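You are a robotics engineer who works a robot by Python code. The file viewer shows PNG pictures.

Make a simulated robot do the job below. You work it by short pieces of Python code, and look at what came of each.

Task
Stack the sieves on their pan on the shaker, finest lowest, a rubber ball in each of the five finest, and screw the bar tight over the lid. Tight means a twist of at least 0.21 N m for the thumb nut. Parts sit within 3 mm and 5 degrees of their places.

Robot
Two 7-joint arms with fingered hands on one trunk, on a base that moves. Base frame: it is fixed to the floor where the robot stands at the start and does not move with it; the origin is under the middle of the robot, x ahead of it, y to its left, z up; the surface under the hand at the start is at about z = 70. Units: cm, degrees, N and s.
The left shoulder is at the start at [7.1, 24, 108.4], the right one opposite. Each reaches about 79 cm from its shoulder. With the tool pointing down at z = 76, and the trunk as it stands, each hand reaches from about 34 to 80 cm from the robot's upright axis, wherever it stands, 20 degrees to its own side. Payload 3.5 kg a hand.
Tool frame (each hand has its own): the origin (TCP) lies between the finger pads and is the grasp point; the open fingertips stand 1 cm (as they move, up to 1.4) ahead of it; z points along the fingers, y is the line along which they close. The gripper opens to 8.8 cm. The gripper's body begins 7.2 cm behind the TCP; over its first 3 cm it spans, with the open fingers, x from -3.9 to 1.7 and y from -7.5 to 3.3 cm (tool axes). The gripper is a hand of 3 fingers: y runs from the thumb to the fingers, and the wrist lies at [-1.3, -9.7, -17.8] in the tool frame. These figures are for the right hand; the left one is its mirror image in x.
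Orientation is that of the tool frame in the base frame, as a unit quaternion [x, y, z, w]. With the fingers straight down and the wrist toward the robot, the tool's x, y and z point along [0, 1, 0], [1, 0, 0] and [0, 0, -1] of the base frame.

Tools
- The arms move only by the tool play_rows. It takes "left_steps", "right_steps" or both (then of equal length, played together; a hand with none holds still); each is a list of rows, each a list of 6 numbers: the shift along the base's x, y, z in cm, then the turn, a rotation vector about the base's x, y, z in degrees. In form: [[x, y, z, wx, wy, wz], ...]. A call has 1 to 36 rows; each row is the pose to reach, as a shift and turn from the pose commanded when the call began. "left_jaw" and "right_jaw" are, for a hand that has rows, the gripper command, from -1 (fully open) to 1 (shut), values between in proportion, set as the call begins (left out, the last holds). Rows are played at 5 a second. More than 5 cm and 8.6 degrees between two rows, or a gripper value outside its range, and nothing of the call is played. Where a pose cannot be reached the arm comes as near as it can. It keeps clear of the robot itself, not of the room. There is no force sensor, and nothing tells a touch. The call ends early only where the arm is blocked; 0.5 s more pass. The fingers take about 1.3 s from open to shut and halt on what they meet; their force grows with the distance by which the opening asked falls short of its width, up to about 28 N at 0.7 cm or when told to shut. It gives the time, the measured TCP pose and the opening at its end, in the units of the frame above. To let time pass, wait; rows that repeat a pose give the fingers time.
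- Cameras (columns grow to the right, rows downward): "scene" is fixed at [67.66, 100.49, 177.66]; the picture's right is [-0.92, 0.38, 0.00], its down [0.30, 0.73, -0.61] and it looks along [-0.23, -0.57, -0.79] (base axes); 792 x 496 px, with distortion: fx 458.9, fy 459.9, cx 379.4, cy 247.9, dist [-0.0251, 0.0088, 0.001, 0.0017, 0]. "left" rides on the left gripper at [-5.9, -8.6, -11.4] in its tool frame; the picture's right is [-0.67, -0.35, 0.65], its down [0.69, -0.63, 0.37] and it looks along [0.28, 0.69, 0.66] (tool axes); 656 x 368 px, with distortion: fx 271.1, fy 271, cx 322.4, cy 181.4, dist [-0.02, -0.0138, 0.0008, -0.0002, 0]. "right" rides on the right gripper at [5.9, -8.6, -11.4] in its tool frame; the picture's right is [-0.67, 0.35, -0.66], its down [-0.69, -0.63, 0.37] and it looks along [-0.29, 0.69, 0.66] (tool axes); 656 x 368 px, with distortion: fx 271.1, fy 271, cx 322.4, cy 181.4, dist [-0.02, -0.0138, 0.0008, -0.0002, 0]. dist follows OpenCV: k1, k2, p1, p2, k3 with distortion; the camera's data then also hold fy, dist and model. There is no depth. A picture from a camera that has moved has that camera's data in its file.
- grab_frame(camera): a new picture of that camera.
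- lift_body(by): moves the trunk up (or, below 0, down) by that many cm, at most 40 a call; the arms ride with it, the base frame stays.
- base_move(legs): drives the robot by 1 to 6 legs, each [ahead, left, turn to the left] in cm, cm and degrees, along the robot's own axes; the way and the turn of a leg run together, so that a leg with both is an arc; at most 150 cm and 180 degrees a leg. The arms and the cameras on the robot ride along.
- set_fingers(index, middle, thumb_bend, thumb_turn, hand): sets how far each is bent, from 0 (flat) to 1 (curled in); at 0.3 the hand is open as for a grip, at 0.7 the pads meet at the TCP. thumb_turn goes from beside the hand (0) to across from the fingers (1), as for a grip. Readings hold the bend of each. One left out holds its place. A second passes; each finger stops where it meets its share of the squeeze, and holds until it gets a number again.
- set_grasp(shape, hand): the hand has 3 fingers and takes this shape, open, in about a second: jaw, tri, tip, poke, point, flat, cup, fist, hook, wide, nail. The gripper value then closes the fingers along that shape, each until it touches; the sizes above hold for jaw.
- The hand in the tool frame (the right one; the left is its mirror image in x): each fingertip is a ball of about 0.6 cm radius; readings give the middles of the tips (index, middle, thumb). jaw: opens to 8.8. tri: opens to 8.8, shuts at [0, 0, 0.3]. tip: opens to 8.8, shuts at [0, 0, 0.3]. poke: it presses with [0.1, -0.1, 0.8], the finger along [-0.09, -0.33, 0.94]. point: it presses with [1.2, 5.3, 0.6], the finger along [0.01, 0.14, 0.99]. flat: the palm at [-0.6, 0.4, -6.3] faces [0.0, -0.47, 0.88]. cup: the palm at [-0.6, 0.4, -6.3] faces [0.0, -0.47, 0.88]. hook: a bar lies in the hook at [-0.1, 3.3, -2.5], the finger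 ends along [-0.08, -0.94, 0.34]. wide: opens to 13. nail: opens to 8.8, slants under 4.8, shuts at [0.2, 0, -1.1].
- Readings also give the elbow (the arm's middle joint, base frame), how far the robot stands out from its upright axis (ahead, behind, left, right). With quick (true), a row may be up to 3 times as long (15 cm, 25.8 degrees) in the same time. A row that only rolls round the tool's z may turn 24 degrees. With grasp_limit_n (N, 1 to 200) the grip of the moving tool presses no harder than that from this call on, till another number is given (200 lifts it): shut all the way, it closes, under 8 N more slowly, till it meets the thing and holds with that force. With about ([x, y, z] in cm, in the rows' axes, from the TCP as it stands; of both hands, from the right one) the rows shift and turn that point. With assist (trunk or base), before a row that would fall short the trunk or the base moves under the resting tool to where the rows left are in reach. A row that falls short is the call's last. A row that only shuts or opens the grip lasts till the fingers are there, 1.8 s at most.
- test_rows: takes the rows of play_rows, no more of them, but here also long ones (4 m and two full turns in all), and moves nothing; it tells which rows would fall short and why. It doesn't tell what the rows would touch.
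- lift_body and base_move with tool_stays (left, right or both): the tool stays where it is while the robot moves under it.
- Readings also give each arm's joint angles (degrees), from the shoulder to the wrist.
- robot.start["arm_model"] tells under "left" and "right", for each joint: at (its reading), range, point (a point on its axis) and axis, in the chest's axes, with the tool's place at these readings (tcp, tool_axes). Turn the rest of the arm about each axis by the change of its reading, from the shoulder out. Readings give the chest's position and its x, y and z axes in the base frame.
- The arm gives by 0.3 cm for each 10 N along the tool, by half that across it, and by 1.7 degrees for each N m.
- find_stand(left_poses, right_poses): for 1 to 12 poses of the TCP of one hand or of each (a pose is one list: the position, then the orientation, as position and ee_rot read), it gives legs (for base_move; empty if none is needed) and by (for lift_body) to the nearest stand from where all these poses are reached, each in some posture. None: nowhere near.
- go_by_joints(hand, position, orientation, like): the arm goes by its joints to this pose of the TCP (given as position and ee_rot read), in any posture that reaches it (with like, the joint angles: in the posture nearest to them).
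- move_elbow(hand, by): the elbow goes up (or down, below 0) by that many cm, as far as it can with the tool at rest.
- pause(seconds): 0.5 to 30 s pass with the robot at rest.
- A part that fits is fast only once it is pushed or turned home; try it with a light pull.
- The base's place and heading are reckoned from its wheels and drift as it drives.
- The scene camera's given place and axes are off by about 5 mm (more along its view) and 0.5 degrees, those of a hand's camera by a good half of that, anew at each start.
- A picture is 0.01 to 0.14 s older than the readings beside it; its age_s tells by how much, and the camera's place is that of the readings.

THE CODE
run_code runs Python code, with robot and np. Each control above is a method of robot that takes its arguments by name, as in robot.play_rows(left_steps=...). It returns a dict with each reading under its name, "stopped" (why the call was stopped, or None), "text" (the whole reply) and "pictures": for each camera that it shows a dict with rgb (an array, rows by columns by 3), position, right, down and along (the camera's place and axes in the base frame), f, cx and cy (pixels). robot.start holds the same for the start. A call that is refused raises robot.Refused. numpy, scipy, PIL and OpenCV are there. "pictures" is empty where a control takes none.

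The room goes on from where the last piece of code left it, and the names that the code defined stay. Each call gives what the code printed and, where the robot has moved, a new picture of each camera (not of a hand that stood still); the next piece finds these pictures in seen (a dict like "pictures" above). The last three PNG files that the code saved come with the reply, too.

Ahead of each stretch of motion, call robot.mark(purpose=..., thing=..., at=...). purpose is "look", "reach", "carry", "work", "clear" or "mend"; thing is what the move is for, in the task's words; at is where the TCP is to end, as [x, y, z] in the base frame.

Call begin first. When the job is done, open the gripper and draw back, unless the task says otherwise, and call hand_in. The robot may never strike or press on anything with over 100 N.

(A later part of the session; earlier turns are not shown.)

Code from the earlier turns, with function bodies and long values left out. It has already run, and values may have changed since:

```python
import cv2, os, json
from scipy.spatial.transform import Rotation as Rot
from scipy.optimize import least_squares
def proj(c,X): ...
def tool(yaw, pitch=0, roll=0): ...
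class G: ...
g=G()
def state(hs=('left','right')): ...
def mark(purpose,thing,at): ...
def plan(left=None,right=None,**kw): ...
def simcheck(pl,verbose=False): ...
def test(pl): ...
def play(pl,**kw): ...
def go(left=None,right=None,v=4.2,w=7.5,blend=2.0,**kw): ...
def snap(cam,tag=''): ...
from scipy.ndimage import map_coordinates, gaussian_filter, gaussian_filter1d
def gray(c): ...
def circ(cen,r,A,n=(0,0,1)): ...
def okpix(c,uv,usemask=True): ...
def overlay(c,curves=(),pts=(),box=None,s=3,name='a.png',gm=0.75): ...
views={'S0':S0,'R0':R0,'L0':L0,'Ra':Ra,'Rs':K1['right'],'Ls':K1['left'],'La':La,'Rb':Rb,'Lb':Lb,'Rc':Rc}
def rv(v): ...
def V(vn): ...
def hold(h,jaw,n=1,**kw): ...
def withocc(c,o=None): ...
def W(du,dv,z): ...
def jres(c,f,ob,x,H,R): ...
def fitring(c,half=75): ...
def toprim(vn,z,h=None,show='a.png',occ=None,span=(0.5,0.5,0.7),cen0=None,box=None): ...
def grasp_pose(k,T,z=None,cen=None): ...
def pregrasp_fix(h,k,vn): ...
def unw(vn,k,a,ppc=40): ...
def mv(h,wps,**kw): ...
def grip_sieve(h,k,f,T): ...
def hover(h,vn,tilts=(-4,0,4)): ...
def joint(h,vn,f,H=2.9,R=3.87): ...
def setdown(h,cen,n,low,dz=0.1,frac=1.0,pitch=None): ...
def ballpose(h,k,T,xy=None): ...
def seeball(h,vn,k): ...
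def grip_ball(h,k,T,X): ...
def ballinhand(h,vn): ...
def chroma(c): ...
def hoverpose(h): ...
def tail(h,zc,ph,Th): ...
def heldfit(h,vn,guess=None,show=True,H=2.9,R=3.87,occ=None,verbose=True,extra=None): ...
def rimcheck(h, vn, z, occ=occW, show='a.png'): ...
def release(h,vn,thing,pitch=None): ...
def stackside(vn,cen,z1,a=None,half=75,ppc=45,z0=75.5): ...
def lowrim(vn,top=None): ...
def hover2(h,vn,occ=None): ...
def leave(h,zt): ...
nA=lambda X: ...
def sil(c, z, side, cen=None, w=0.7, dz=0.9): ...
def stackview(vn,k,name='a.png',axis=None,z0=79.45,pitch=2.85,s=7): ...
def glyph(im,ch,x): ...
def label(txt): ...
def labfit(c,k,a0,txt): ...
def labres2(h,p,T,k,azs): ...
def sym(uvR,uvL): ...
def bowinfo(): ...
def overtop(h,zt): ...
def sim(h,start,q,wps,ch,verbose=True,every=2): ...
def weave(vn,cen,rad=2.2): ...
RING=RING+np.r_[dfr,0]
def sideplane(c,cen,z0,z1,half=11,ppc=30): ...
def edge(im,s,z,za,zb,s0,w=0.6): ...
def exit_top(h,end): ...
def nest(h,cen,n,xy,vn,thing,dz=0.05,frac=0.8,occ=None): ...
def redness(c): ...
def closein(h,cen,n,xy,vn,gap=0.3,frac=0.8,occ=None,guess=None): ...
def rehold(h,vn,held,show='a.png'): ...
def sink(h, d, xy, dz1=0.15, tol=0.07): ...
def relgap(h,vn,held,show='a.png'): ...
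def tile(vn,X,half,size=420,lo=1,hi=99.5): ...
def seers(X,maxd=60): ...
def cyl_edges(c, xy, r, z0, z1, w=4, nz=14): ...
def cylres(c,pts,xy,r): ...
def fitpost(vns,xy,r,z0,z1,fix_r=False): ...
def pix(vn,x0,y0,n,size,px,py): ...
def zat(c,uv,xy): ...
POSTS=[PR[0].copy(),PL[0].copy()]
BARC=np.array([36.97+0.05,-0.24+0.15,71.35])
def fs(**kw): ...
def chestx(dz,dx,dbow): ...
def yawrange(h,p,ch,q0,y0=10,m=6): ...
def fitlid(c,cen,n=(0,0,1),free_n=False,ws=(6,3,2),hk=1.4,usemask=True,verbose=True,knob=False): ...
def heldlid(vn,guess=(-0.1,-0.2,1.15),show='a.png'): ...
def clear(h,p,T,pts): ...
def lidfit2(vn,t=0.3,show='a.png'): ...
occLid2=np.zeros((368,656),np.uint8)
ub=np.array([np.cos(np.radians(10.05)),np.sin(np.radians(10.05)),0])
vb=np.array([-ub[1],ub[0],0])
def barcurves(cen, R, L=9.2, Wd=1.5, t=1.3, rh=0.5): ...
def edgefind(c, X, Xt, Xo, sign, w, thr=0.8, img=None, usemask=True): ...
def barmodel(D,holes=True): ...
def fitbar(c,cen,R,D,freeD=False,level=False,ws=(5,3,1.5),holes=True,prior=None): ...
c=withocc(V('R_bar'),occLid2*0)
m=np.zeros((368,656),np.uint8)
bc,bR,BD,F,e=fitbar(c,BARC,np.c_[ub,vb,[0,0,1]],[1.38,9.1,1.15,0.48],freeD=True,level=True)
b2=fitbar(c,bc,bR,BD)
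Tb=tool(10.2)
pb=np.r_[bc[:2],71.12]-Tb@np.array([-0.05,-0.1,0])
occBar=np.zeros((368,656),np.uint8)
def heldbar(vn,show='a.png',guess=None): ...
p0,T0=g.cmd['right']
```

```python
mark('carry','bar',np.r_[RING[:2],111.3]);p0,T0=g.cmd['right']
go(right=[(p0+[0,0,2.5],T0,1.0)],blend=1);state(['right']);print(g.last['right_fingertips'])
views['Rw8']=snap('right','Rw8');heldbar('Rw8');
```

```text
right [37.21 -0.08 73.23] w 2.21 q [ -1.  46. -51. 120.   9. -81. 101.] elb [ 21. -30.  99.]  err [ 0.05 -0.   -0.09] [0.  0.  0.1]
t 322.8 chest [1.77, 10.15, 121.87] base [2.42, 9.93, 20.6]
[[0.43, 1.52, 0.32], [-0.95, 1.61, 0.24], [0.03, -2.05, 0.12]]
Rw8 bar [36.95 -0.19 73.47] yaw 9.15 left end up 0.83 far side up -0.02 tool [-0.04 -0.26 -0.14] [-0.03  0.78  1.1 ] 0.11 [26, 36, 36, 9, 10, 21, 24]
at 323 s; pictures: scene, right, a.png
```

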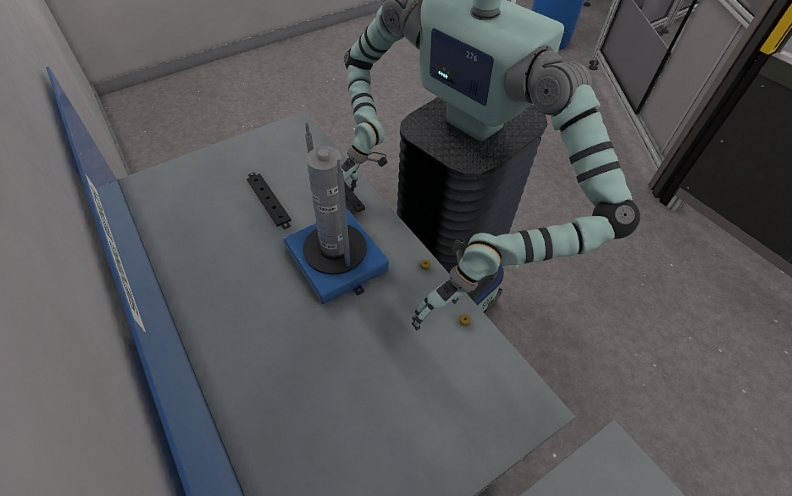

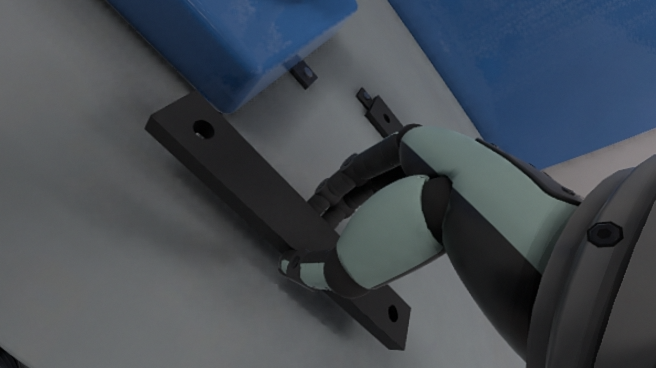

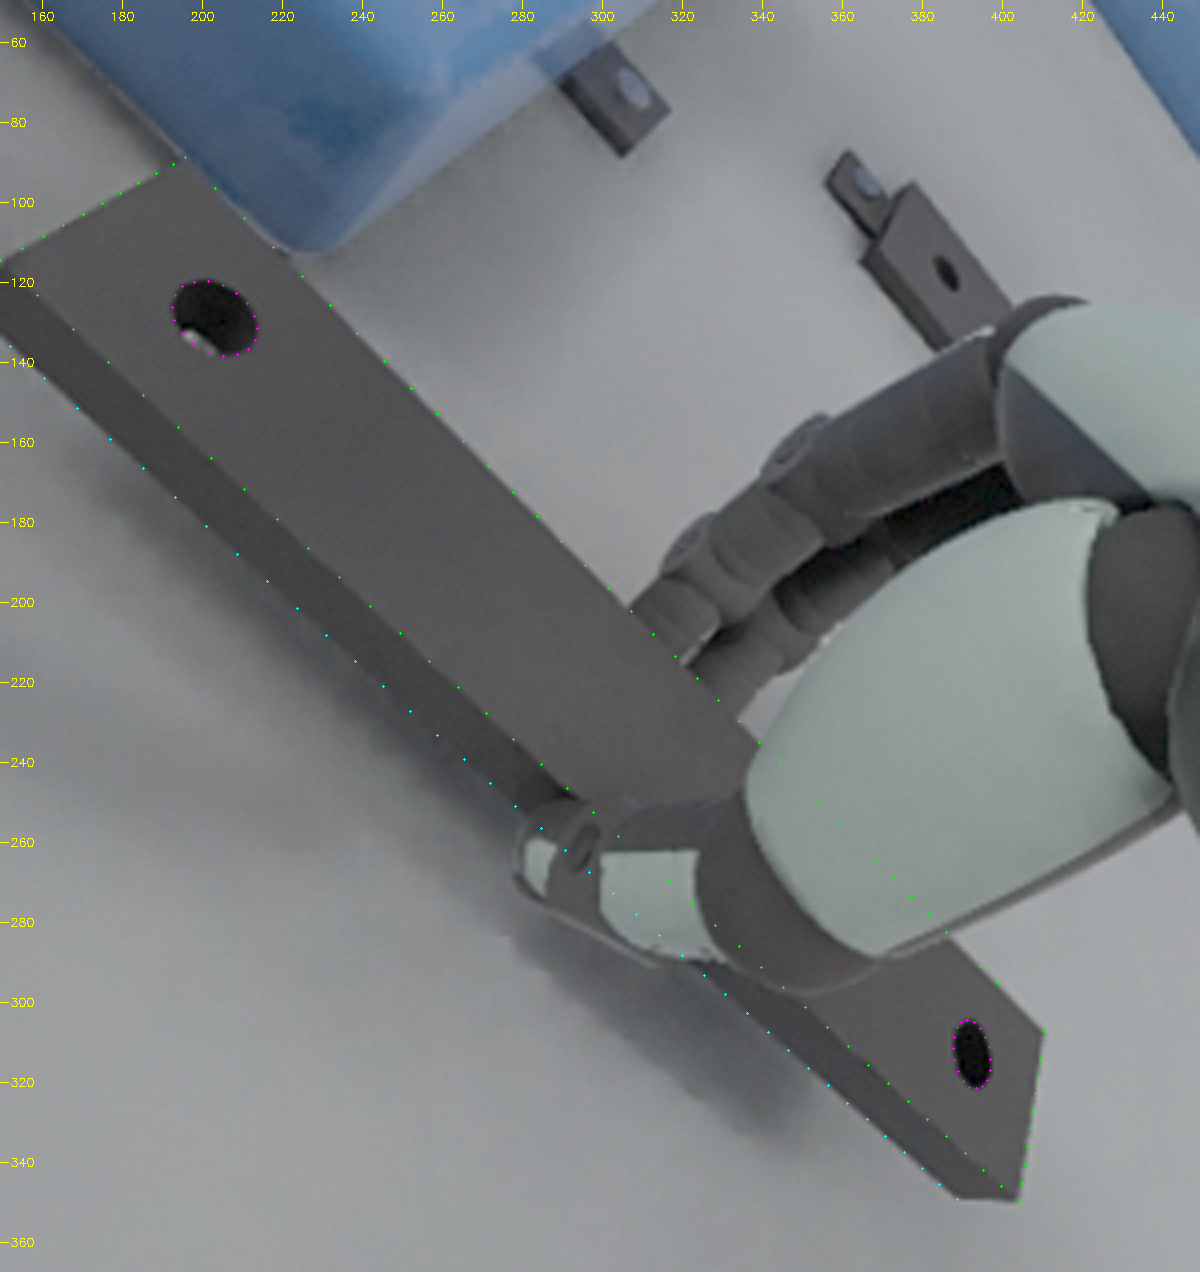

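```python
TH2=9.76;U2=np.array([np.cos(np.radians(TH2)),np.sin(np.radians(TH2)),0]);V2=np.array([-U2[1],U2[0],0]);MID=np.r_[(POSTS[0]+POSTS[1])/2,0];Rgoal=np.c_[U2,V2,[0,0,1]]
def barpose(ztop):
    T=Rgoal@g.bar[1].T;return MID+[0,0,ztop]-T@g.bar[0],T
ph,Th=barpose(113.2+1.15+1.0)
wR=[(pb+[2.5,-0.3,9],None),(W(-0.5,-23,95),Th),(W(1.5,-22,108),Th),(W(1,-20,116.5),Th),(W(0,-10,117.5),Th),(ph+[0,0,1.3],Th,3),(ph,Th,1.2)]
pl=plan(right=wR,v=3.6);simcheck(pl)
cl=[]
for p,T in pl['right']:
    X=p+T@g.bar[0]+np.array([[a,b,-1.15] for a in (-1.4,0,1.4) for b in np.linspace(-9.2,9.2,19)])@(T@g.bar[1]).T
    cl.append(min(np.min(np.hypot(np.maximum(np.linalg.norm(X[:,:2]-P_,axis=1)-0.75,0),np.maximum(X[:,2]-113.2,0))) for P_ in POSTS))
print(np.round(cl,1));assert min(cl[:-3])>1.8 and test(pl)
play(pl);state(['right']);print(g.last['right_fingertips']);views['H12']=snap('right','H12');cb,Rb=heldbar('H12')
```

```text
right rows 23 post clr 4.5@17 zmin 72.8 err 0.0 margin 11 q [  88.   40.  -55.  109.  111. -139.  139.] elb [ 46.  -8. 125.]
[13.  12.2 11.   9.4  7.6  6.3  5.4  5.3  5.4  5.2  5.   4.6  3.9  3.   2.4  2.8  3.1  3.1  2.8  2.5  2.   1.3  1. ]
right [ 48.99  21.87 115.38] w 2.11 q [  90.   41.  -56.  110.  112. -136.  138.] elb [ 46.  -8. 126.]  err [ 0.22 -0.06  0.17] [-0.36  0.01  0.33]
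t 328.3 chest [2.1, 10.21, 121.83] base [2.42, 9.93, 20.6]
[[0.64, 1.66, 0.32], [-0.98, 1.61, 0.35], [-0.01, -1.94, 0.16]]
H12 bar [ 48.72  21.84 115.39] yaw 10.82 left end up 0.86 far side up -0.43 tool [-0.03 -0.17 -0.08] [0.36 1.9  0.35] 0.11 [26, 36, 36, 10, 10, 21, 24]
at 328 s; pictures: scene, right, a.png
```

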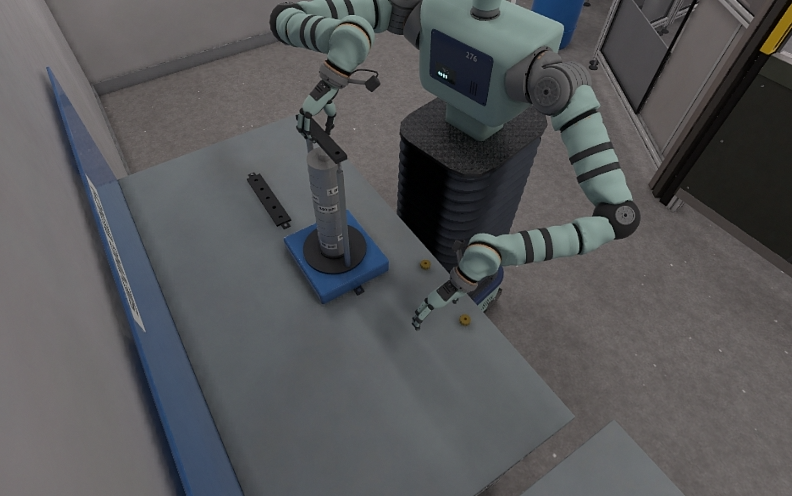

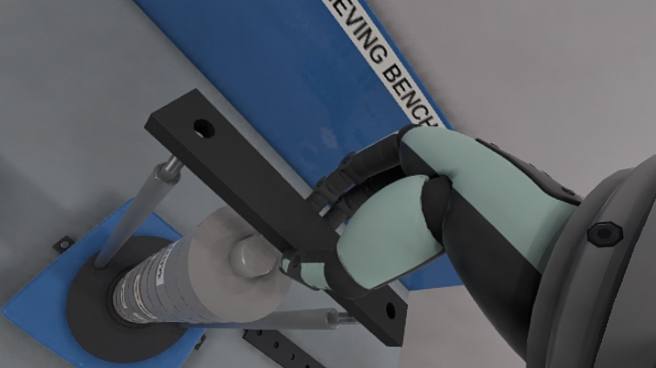

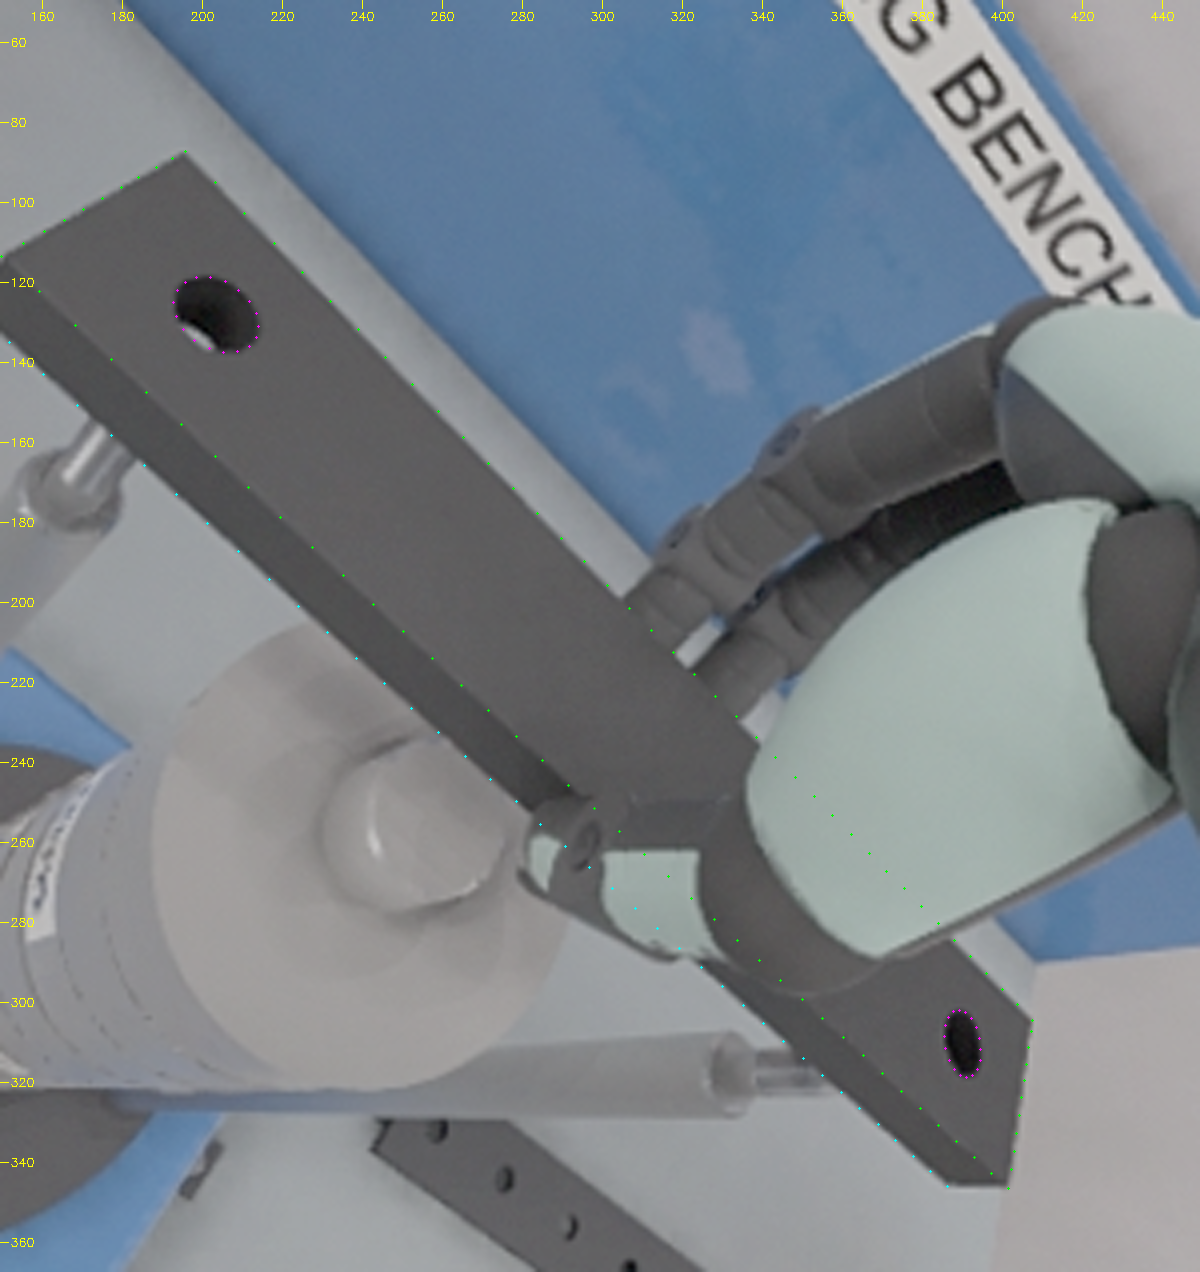

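```python
def colgrad_find(c,X,Xt,Xo,w,thr=0.6):
    u=proj(c,X);t=proj(c,Xt)-u;t/=np.linalg.norm(t,axis=1)[:,None];nn=np.c_[t[:,1],-t[:,0]];nn*=np.sign(((proj(c,Xo)-u)*nn).sum(1))[:,None]
    if 'f32' not in c:c['f32']=c['rgb'].astype(np.float32)
    f=c['f32'];ok=okpix(c,u)&(((X-c['position'])@c['along'])>0.55*np.linalg.norm(X-c['position'],axis=1));s=np.arange(-w-3,w+3.01,0.25);idx=[];P=[];N=[]
    for i in np.where(ok)[0]:
        Q=np.stack([u[i]+np.outer(s,nn[i])+dt*t[i] for dt in (-0.8,0,0.8)])
        pr=np.stack([map_coordinates(f[...,k],[Q[...,1],Q[...,0]],order=1,mode='nearest').mean(0) for k in range(3)],1)
        gr=np.linalg.norm(gaussian_filter1d(pr,2.6,axis=0,order=1),axis=1)[12:-12]*4;j=np.argmax(gr)
        if 0<j<len(gr)-1 and gr[j]>thr*2:
            d=0.5*(gr[j-1]-gr[j+1])/(gr[j-1]-2*gr[j]+gr[j+1]+1e-12);idx.append(i);P.append(u[i]+(s[12+j]+0.25*d)*nn[i]);N.append(nn[i])
    return np.array(idx,int),np.array(P).reshape(-1,2),np.array(N).reshape(-1,2)
FM=dict(zs=110.15,rs=0.71,zt=113.15,rt=0.36,lid=np.array([-0.09,0.07,108.82]))
def framemodel(C,fm,parts):
    # points in the frame (u,v,z); C camera in the frame
    out={}
    for nm,v in (('R',-7.5),('L',7.5)):
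        d=C[:2]-[0,v];a0=np.arctan2(d[1],d[0]);L=np.linalg.norm(d)
        for part,r,zz in (('post',0.733,np.r_[np.linspace(79,98,12),np.linspace(99,109.6,22)]),('stud',0.395,np.linspace(110.9,112.8,10))):
            if part+nm not in parts:continue
            for sg in (1,-1):
                a=a0+sg*np.arccos(r/L);e=np.array([np.cos(a),np.sin(a),0]);X=np.c_[0*zz,0*zz+v,zz]+r*e;out[part+nm+str(sg)]=(X,X+[0,0,0.01],X+0.01*e)
        for part,r,z,A in (('sh',fm['rs'],fm['zs'],np.radians(np.r_[100:146:5,215:261:5])),('tip',fm['rt'],fm['zt'],np.radians(np.r_[110:251:10]))):
            if part+nm in parts:out[part+nm]=tuple(circ(np.array([0,v,z]),r+dr,a0+A+da) for dr,da in ((0,0),(0,0.01),(0.01,0)))
    if 'lid' in parts:
        A=np.radians(np.arange(0,360,4.));out['lid']=tuple(circ(fm['lid'],3.96+dr,A+da) for dr,da in ((0,0),(0,0.01),(0.01,0)))
    return out
def fitframe(c,parts,fm=None,free=(),ws=(5,3,1.5),x0=None,verbose=True,wt=None):
    fm=dict(FM if fm is None else fm);c=dict(c);piv=np.array([0,0,112.]);x=np.zeros(6) if x0 is None else x0.copy()
    def tf(x):R=rv(x[3:6])@Rgoal;return MID+piv+x[:3]-R@piv,R
    def fmx(y):
        f=dict(fm);k=0
        for nm in free:n_=np.size(fm[nm]);f[nm]=fm[nm]+(y[k:k+n_] if n_>1 else y[k]);k+=n_
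        return f
    ny=sum(np.size(fm[nm]) for nm in free)
    for w in ws:
        O,R=tf(x);C=R.T@(c['position']-O);M=framemodel(C,fm,parts);F={k:colgrad_find(c,*[O+Y@R.T for Y in v],w if k[:2] not in('sh','st') else min(w,2.5)) for k,v in M.items()}
        def res(z):
            O,R=tf(z[:6]);M=framemodel(R.T@(c['position']-O),fmx(z[6:]),parts)
            return np.r_[np.concatenate([((proj(c,O+M[k][0][i]@R.T)-P)*N).sum(1) for k,(i,P,N) in F.items() if len(i)]),z[:3]*1.0,z[3:6]*0.3,z[6:]*0.1]
        s=least_squares(res,np.r_[x,np.zeros(ny)],loss='cauchy',f_scale=0.3);x=s.x[:6];fm=fmx(s.x[6:])
    O,R=tf(x);J=s.jac;sd=np.sqrt(np.diag(np.linalg.inv(J.T@J)))*0.3
    if verbose:print('frame',x.round(2),'sd',sd[:6].round(2),'med %.2f'%np.median(np.abs(s.fun[:-6-ny])),{k:np.round(fm[k],2) for k in free},sum(len(f[0]) for f in F.values()))
    return O,R,fm,F,x
def framecurves(c,O,R,fm,parts):
    M=framemodel(R.T@(c['position']-O),fm,parts);return [np.vstack([O+v[0]@R.T for v in M.values()])]
PA=['postR','postL','studR','studL','shR','shL','tipR','tipL','lid']
for vn in ('E11','D11b'):
    c=withocc(V(vn),occLid2*1);c['occ'][312:,335:445]=0;c['occ'][314:,255:335]=0
    O,R,fm,F,x=fitframe(c,PA,free=('zs','lid'))
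    if vn=='E11':fmE=fm;overlay(c,framecurves(c,O,R,fm,PA),[f[1] for f in F.values() if len(f[0])],(170,60,460,350),4,'a.png',gm=0.55)
```

```text
frame [-0.04  0.01  0.12  0.07  0.07  0.35] sd [0.01 0.   0.01 0.02 0.04 0.04] med 0.13 {'zs': np.float64(110.1), 'lid': array([ -0.07,   0.08, 108.68])} 281
frame [-0.08  0.03  0.14  0.09 -0.05  0.5 ] sd [0.   0.   0.01 0.02 0.03 0.04] med 0.13 {'zs': np.float64(110.07), 'lid': array([ -0.06,   0.06, 108.64])} 283
at 328 s; pictures: a.png
```

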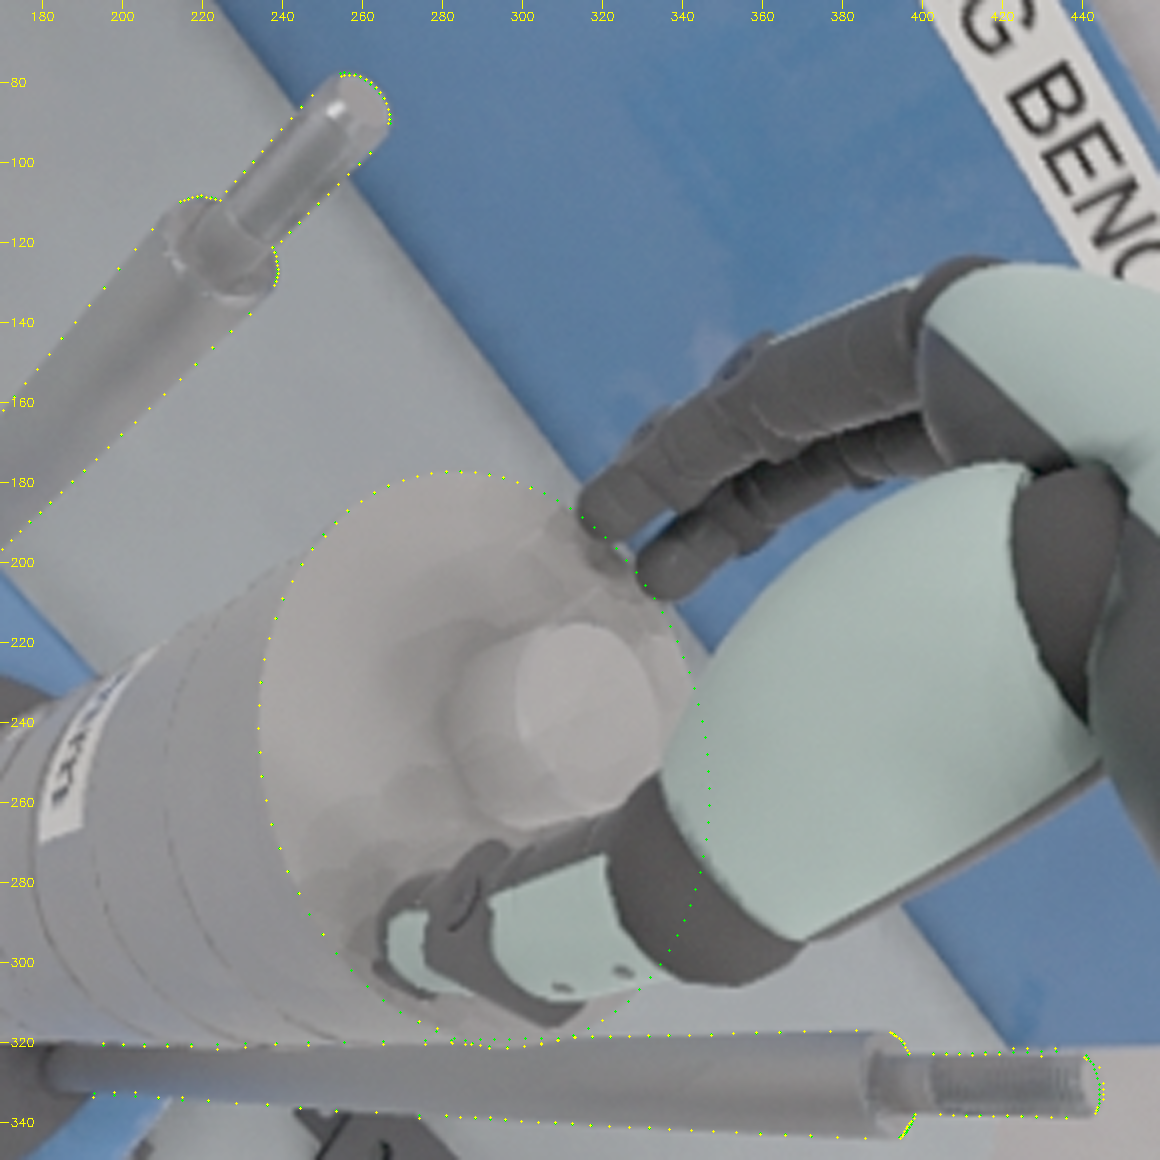

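```python
FM['zs']=110.09;FM['lid']=np.array([-0.065,0.07,108.67])
def barmask(c,cen,R):
    X=cen+np.array([[a*1.5,b*9.3,z] for a in (-1,1) for b in (-1,1) for z in (0.05,-1.25)])@R.T
    m=occBar.copy();cv2.fillConvexPoly(m,cv2.convexHull(proj(c,X).round().astype(np.int32)),1);return cv2.dilate(m,np.ones((5,5),np.uint8))
PB=['postR','postL','shR','shL','lid']
def baroff(vn,show='a.png',parts=PB):
    cb,Rb=heldbar(vn,None);c=V(vn);c=withocc(c,barmask(c,cb,Rb));O,R,fm,F,x=fitframe(c,parts)
    hb=[R.T@(cb+Rb@np.array([0,k*7.5,-1.15])-O)-[0,k*7.5,113.15] for k in (-1,1)];Rr=R.T@Rb
    print('hole bottom - stud tip (u,v,z): R',hb[0],'L',hb[1],'rot',np.degrees(Rot.from_matrix(Rr).as_rotvec()))
    if show:overlay(c,framecurves(c,O,R,fm,parts)+barcurves(cb,Rb,BD[1],BD[0],BD[2],BD[3]),[f[1] for f in F.values() if len(f[0])],(100,60,420,360),4,show,gm=0.55)
    return cb,Rb,O,R
cb,Rb,O,R=baroff('H12')
_=baroff('H12',None,['postR','postL','shR','shL'])
```

```text
H12 bar [ 48.72  21.84 115.39] yaw 10.82 left end up 0.86 far side up -0.43 tool [-0.03 -0.17 -0.08] [0.36 1.9  0.35] 0.11 [26, 36, 36, 10, 10, 21, 24]
frame [-0.06 -0.02  0.18 -0.03  0.22  0.23] sd [0.01 0.   0.01 0.03 0.06 0.05] med 0.16 {} 214
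hole bottom - stud tip (u,v,z): R [ 0.34 -0.01  0.8 ] L [ 0.12 -0.01  1.02] rot [0.85 0.21 0.84]
H12 bar [ 48.72  21.84 115.39] yaw 10.82 left end up 0.86 far side up -0.43 tool [-0.03 -0.17 -0.08] [0.36 1.9  0.35] 0.11 [26, 36, 36, 10, 10, 21, 24]
frame [-0.09 -0.03  0.18  0.04  0.    0.32] sd [0.01 0.01 0.02 0.03 0.06 0.06] med 0.16 {} 162
hole bottom - stud tip (u,v,z): R [ 0.37 -0.    0.8 ] L [ 0.18 -0.01  1.02] rot [0.83 0.44 0.74]
at 328 s; pictures: a.png
```

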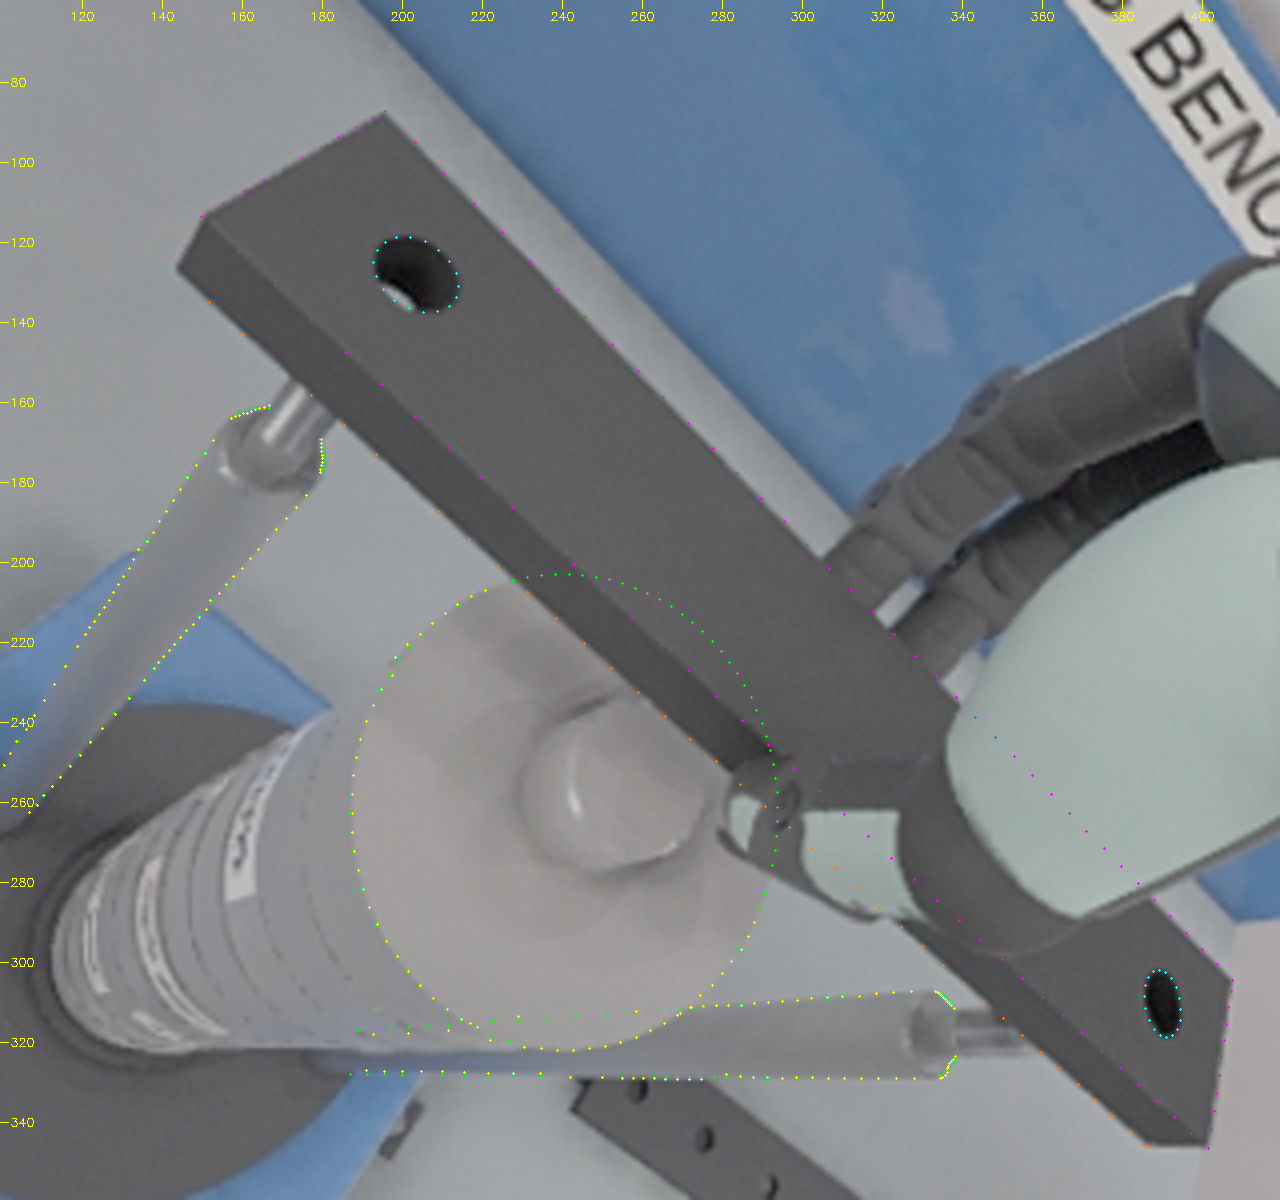

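```python
def barcmd(cb,Rb,O,R,gap,du=0):
    p0,T0=g.cmd['right'];dR=R@Rb.T;tg=O+R@np.array([du,0,113.15+1.15+gap]);return tg+dR@(p0-cb),dR@T0
p,T=barcmd(cb,Rb,O,R,0.25,-0.02)
go(right=[(p+[0,0,0.3],T,0.3),(p,T,0.25)],w=1.0,blend=1);state(['right'])
views['H12b']=snap('right','H12b');cb,Rb,O,R=baroff('H12b')
```

```text
right [ 48.57  21.79 114.56] w 2.11 q [  90.   41.  -58.  111.  112. -137.  141.] elb [ 46.  -8. 126.]  err [ 0.05 -0.11  0.01] [-0.28  0.21  0.2 ]
t 329.4 chest [2.11, 10.21, 121.82] base [2.42, 9.93, 20.6]
H12b bar [ 48.39  21.73 114.65] yaw 9.97 left end up 0.15 far side up -0.52 tool [-0.04 -0.17 -0.09] [0.49 1.96 0.29] 0.12 [26, 36, 37, 10, 10, 21, 24]
frame [-0.05  0.05  0.15  0.05  0.12  0.17] sd [0.01 0.01 0.02 0.03 0.05 0.07] med 0.12 {} 170
hole bottom - stud tip (u,v,z): R [-0.12 -0.13  0.2 ] L [-0.13 -0.13  0.22] rot [0.08 0.41 0.04]
at 329 s; pictures: scene, right, a.png
```

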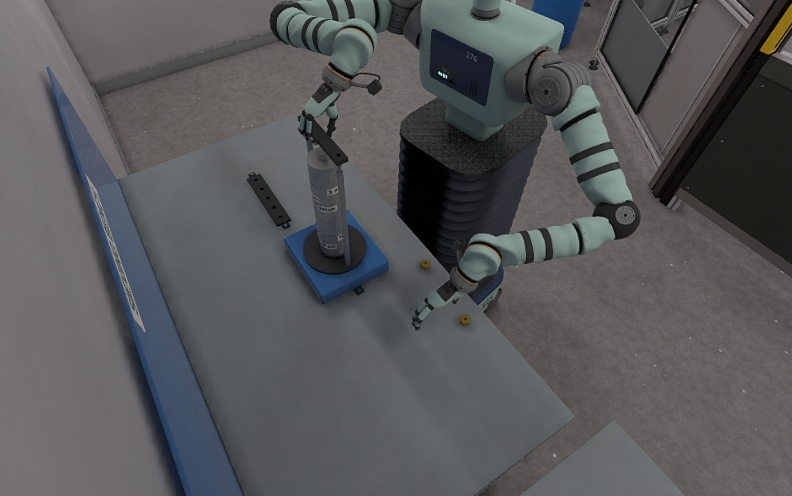

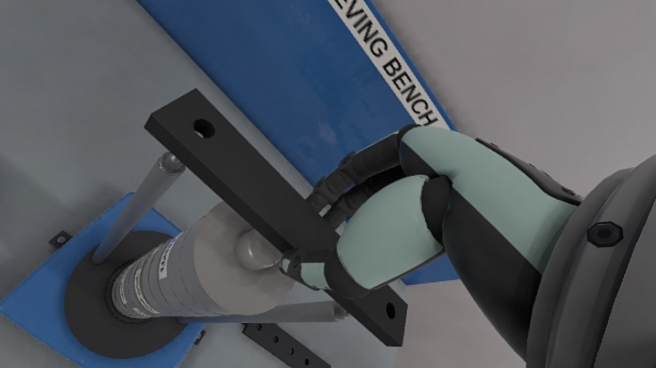

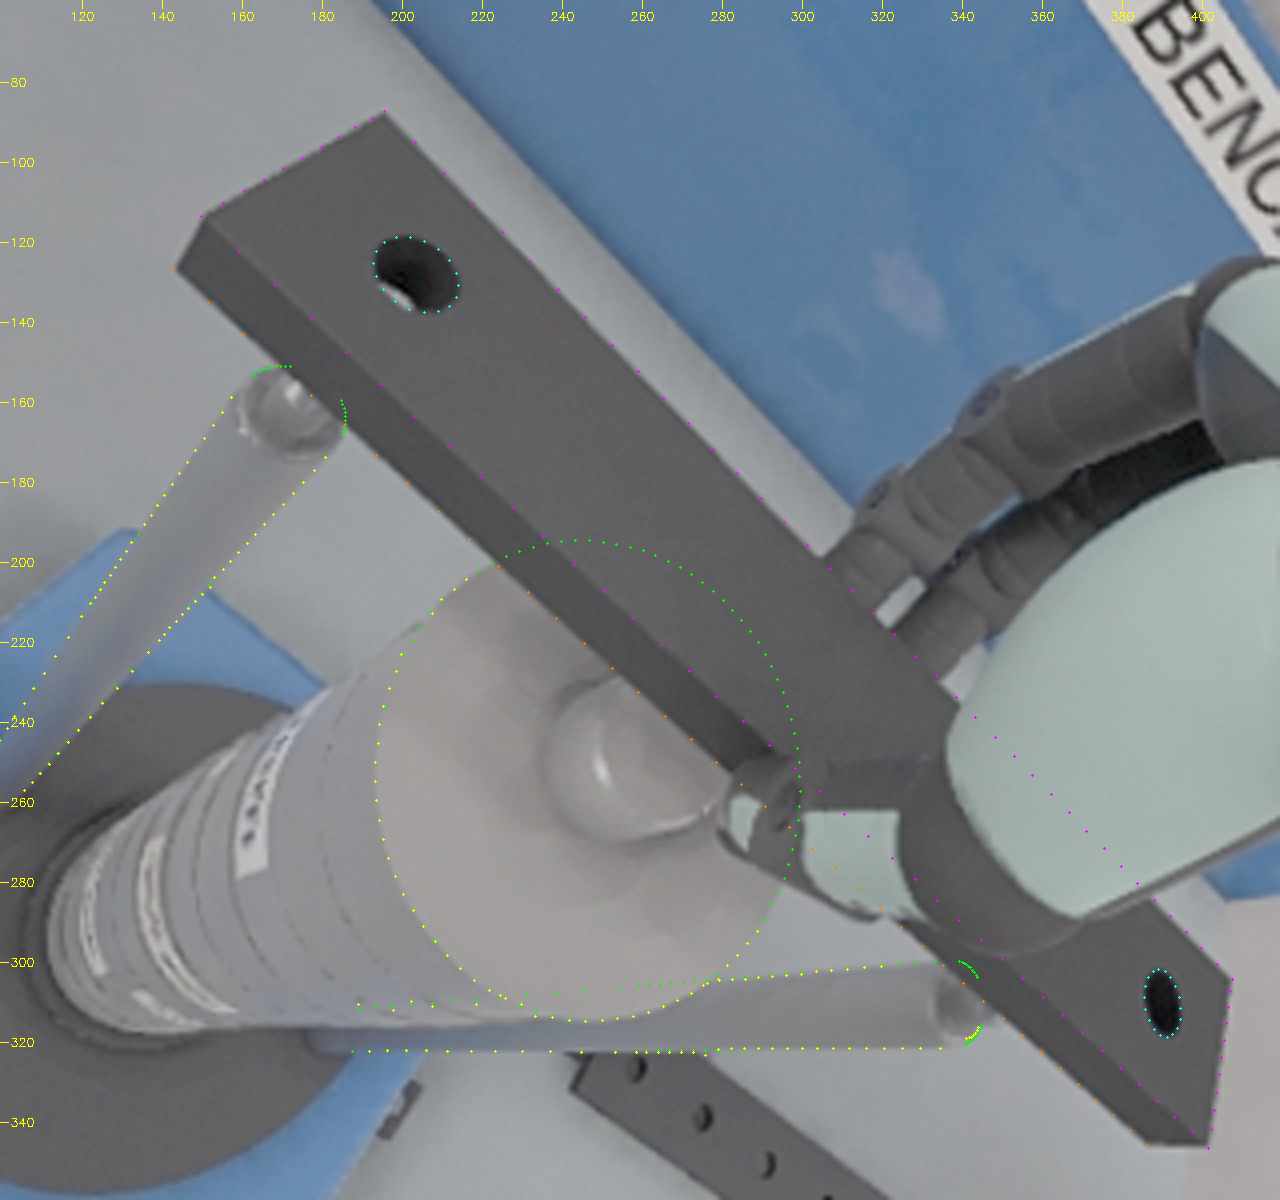

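```python
p0,T0=g.cmd['right'];d=0.09*U2+0.11*V2
go(right=[(p0+d+[0,0,-0.02],T0,0.1),(p0+d+[0,0,-0.55],T0,0.2)],blend=1);state(['right'])
views['H12c']=snap('right','H12c');cb,Rb,O,R=baroff('H12c',parts=['postR','postL','lid'])
```

```text
right [ 48.63  22.01 114.04] w 2.1 q [  90.   41.  -58.  111.  111. -136.  141.] elb [ 46.  -8. 125.]  err [ 0.04 -0.02  0.04] [-0.28  0.21  0.2 ]
t 330.9 chest [2.1, 10.22, 121.83] base [2.42, 9.93, 20.6]
H12c bar [ 48.44  21.89 114.12] yaw 10.00 left end up 0.15 far side up -0.48 tool [-0.04 -0.17 -0.09] [0.49 1.98 0.29] 0.11 [26, 36, 37, 10, 10, 24, 24]
frame [-0.03  0.1   0.17  0.05  0.01  0.19] sd [0.01 0.01 0.02 0.03 0.05 0.07] med 0.12 {} 158
hole bottom - stud tip (u,v,z): R [-0.07 -0.04 -0.36] L [-0.09 -0.04 -0.34] rot [0.1  0.47 0.06]
at 331 s; pictures: scene, right, a.png
```

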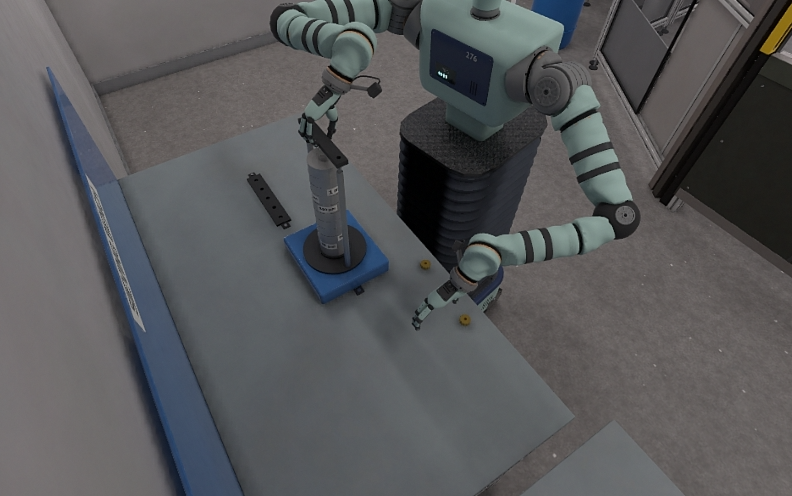

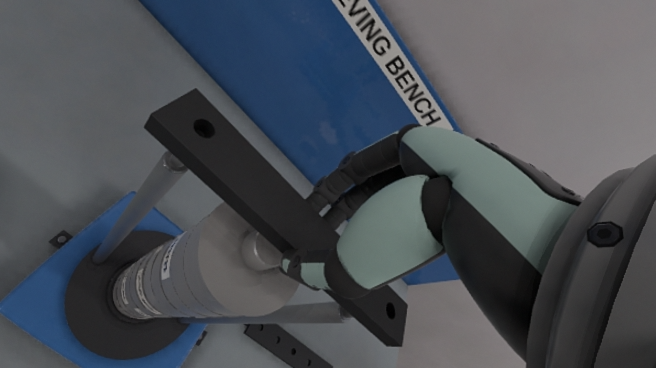

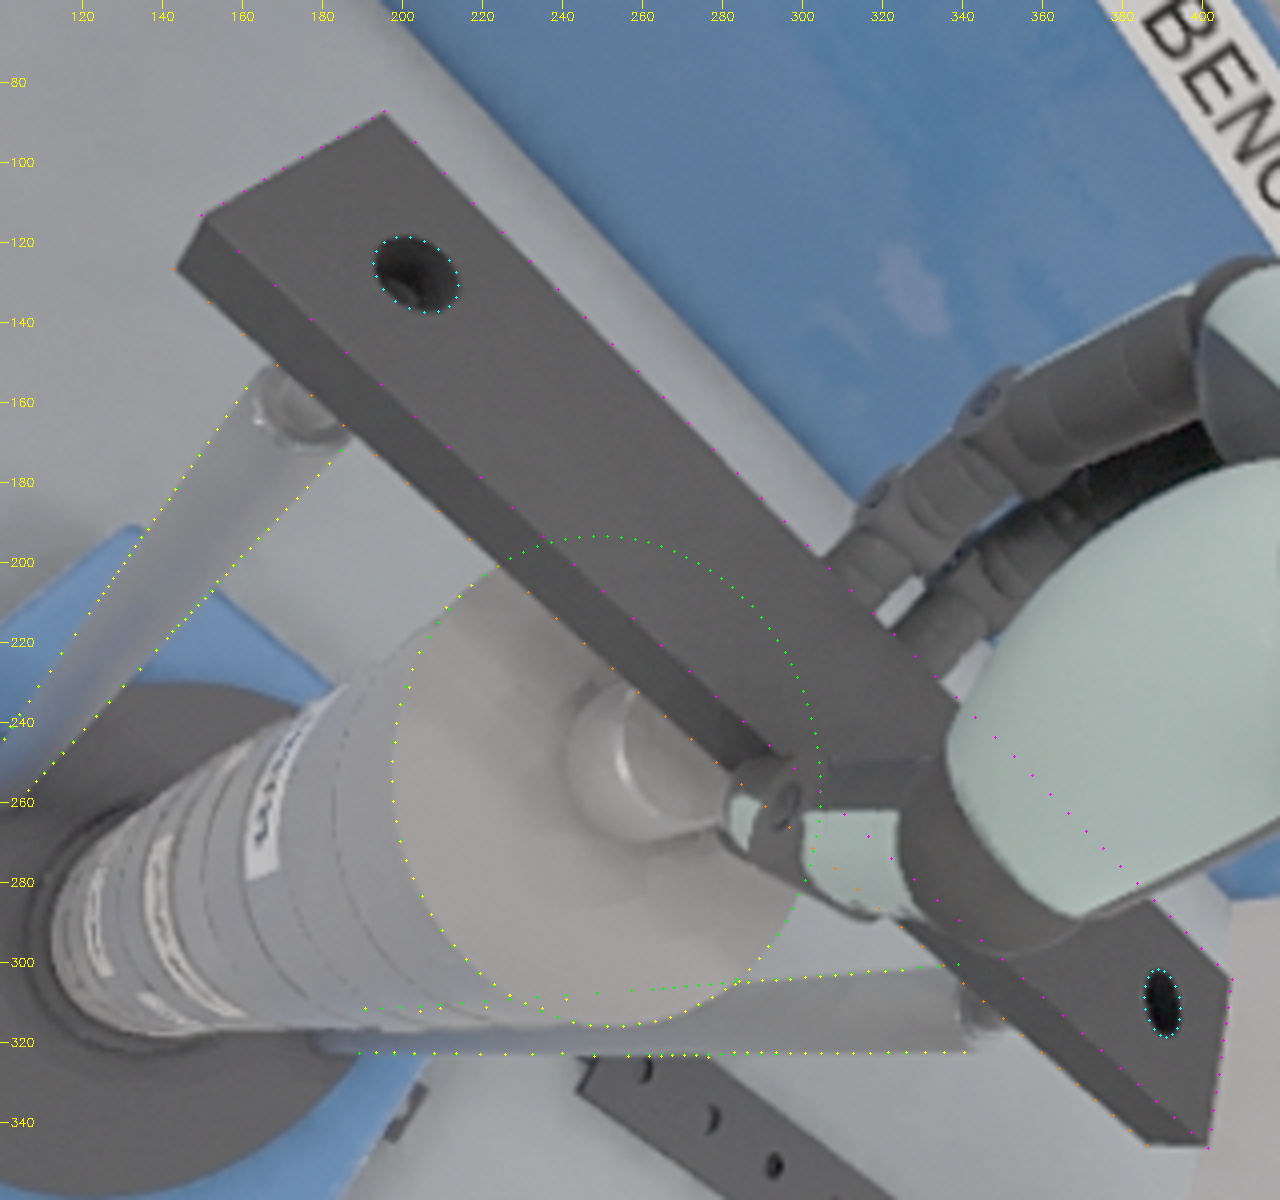

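```python
p0,T0=g.cmd['right'];d=0.05*U2+0.02*V2
go(right=[(p0+d+[0,0,-0.4],T0,0.4),(p0+d+[0,0,-2.1],T0,0.6),(p0+d+[0,0,-2.6],T0,0.3)],blend=1);state(['right'])
views['D12']=snap('right','D12');cb,Rb,O,R=baroff('D12',parts=['postR','postL','lid','tipL','tipR'])
```

```text
right [ 48.66  22.08 111.23] w 2.0 q [  86.   39.  -58.  112.  107. -136.  141.] elb [ 46.  -8. 123.]  err [ 0.03  0.03 -0.17] [-0.28  0.21  0.2 ]
t 332.5 chest [2.11, 10.2, 121.81] base [2.42, 9.93, 20.6]
D12 bar [ 48.52  21.97 111.43] yaw 9.60 left end up -0.19 far side up -1.12 tool [-0.02 -0.14 -0.06] [1.16 1.65 0.64] 0.11 [25, 36, 37, 10, 8, 17, 14]
frame [-0.01  0.05  0.08  0.01  0.11  0.26] sd [0.01 0.01 0.01 0.03 0.06 0.06] med 0.16 {} 164
hole bottom - stud tip (u,v,z): R [-0.05  0.08 -2.92] L [ 0.06  0.08 -2.98] rot [-0.21  1.02 -0.42]
at 332 s; pictures: scene, right, a.png
```

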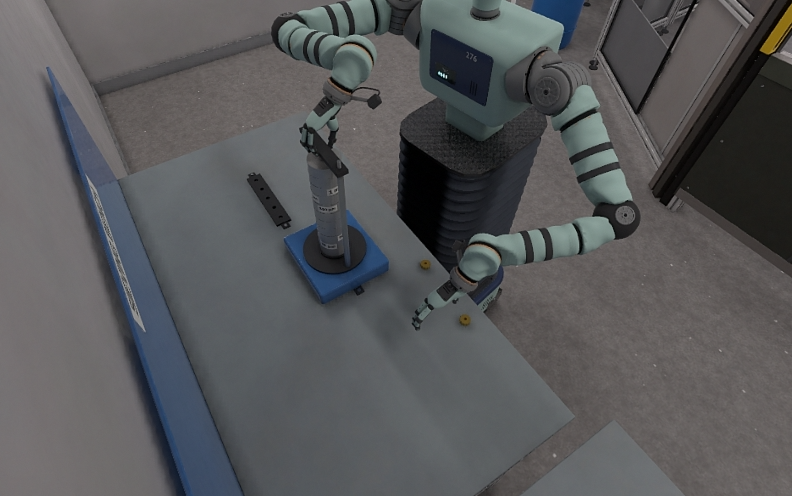

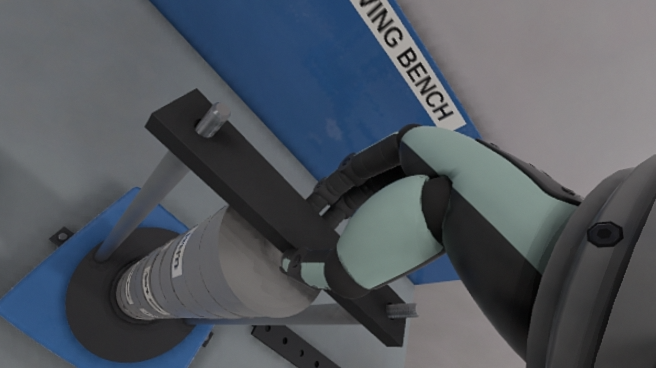

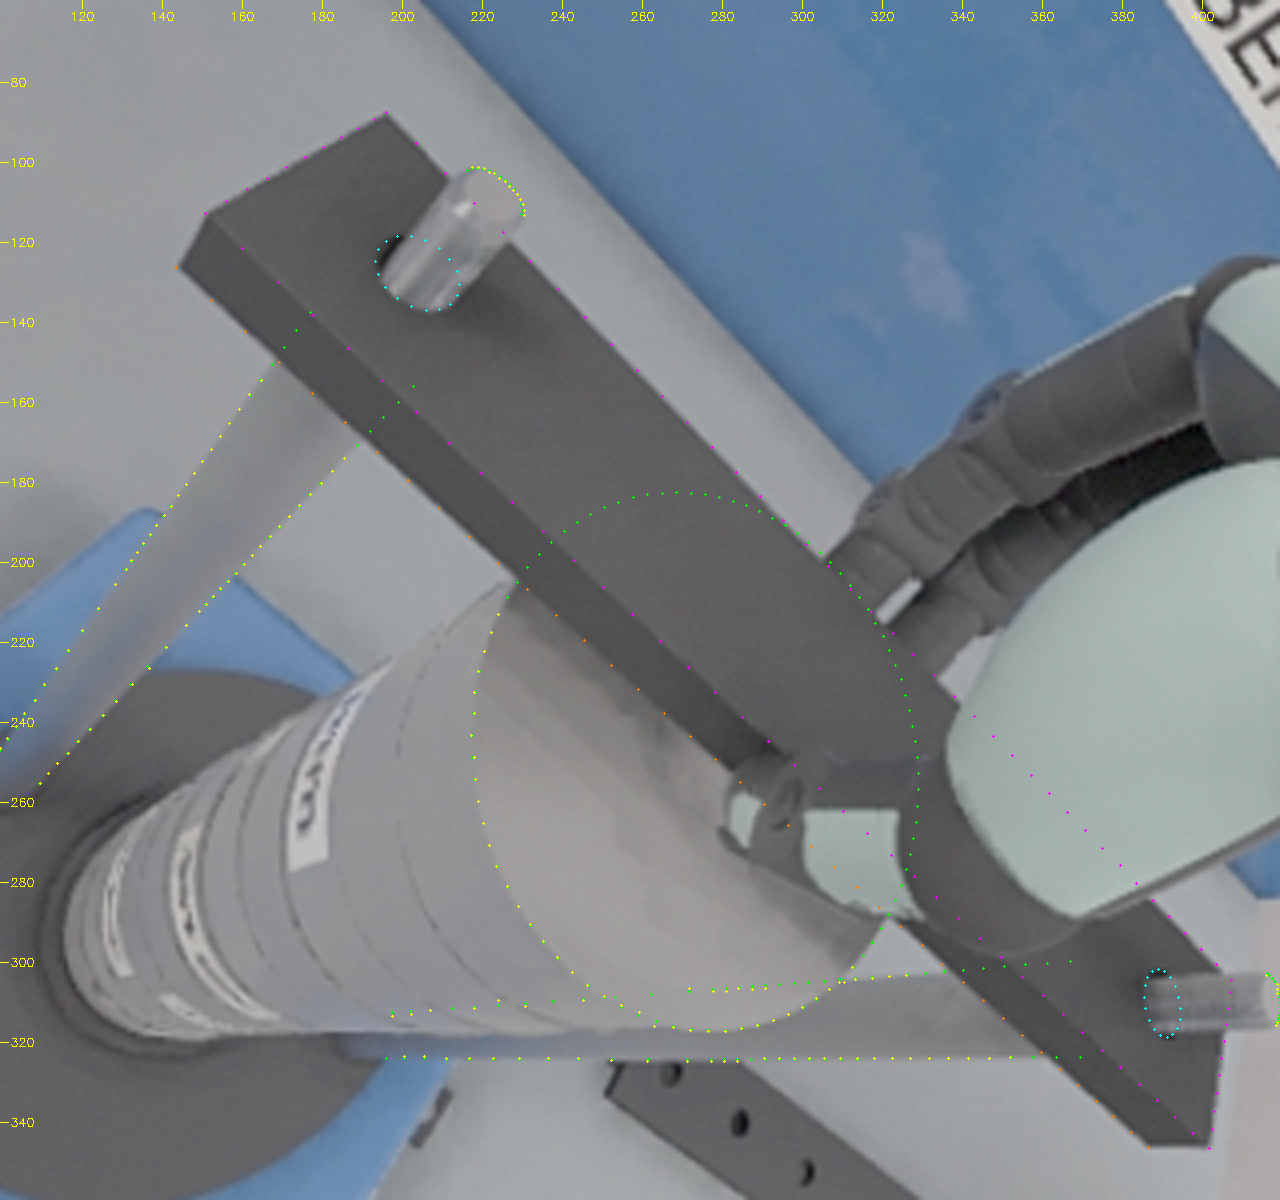

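```python
mark('clear','bar',W(2,-22,108));hold('right',0.1);views['E12']=snap('right','E12')
occBar0=occBar.copy();occBar=occLid2.copy();occBar[300:,375:445]=0
cb,Rb,O,R=baroff('E12',parts=['postR','postL','lid','tipL','tipR']);occBar=occBar0
```

```text
right w 5.79 [[0.42, 3.52, 0.45], [-1.04, 3.51, 0.29], [-0.02, -3.58, 0.25]] [0.44, 0.44, 0.44, 0.99] t 333.9
E12 bar [ 48.49  21.95 111.43] yaw 9.42 left end up -0.10 far side up 0.29 tool [-0.01 -0.17 -0.09] [-0.25  1.73  0.85] 0.10 [26, 31, 29, 10, 9, 16, 12]
frame [-0.03  0.04  0.12  0.04  0.07  0.42] sd [0.01 0.01 0.01 0.03 0.05 0.07] med 0.11 {} 133
hole bottom - stud tip (u,v,z): R [-0.1   0.07 -2.97] L [ 0.1   0.07 -3.01] rot [-0.14 -0.35 -0.76]
at 334 s; pictures: scene, right, a.png
```

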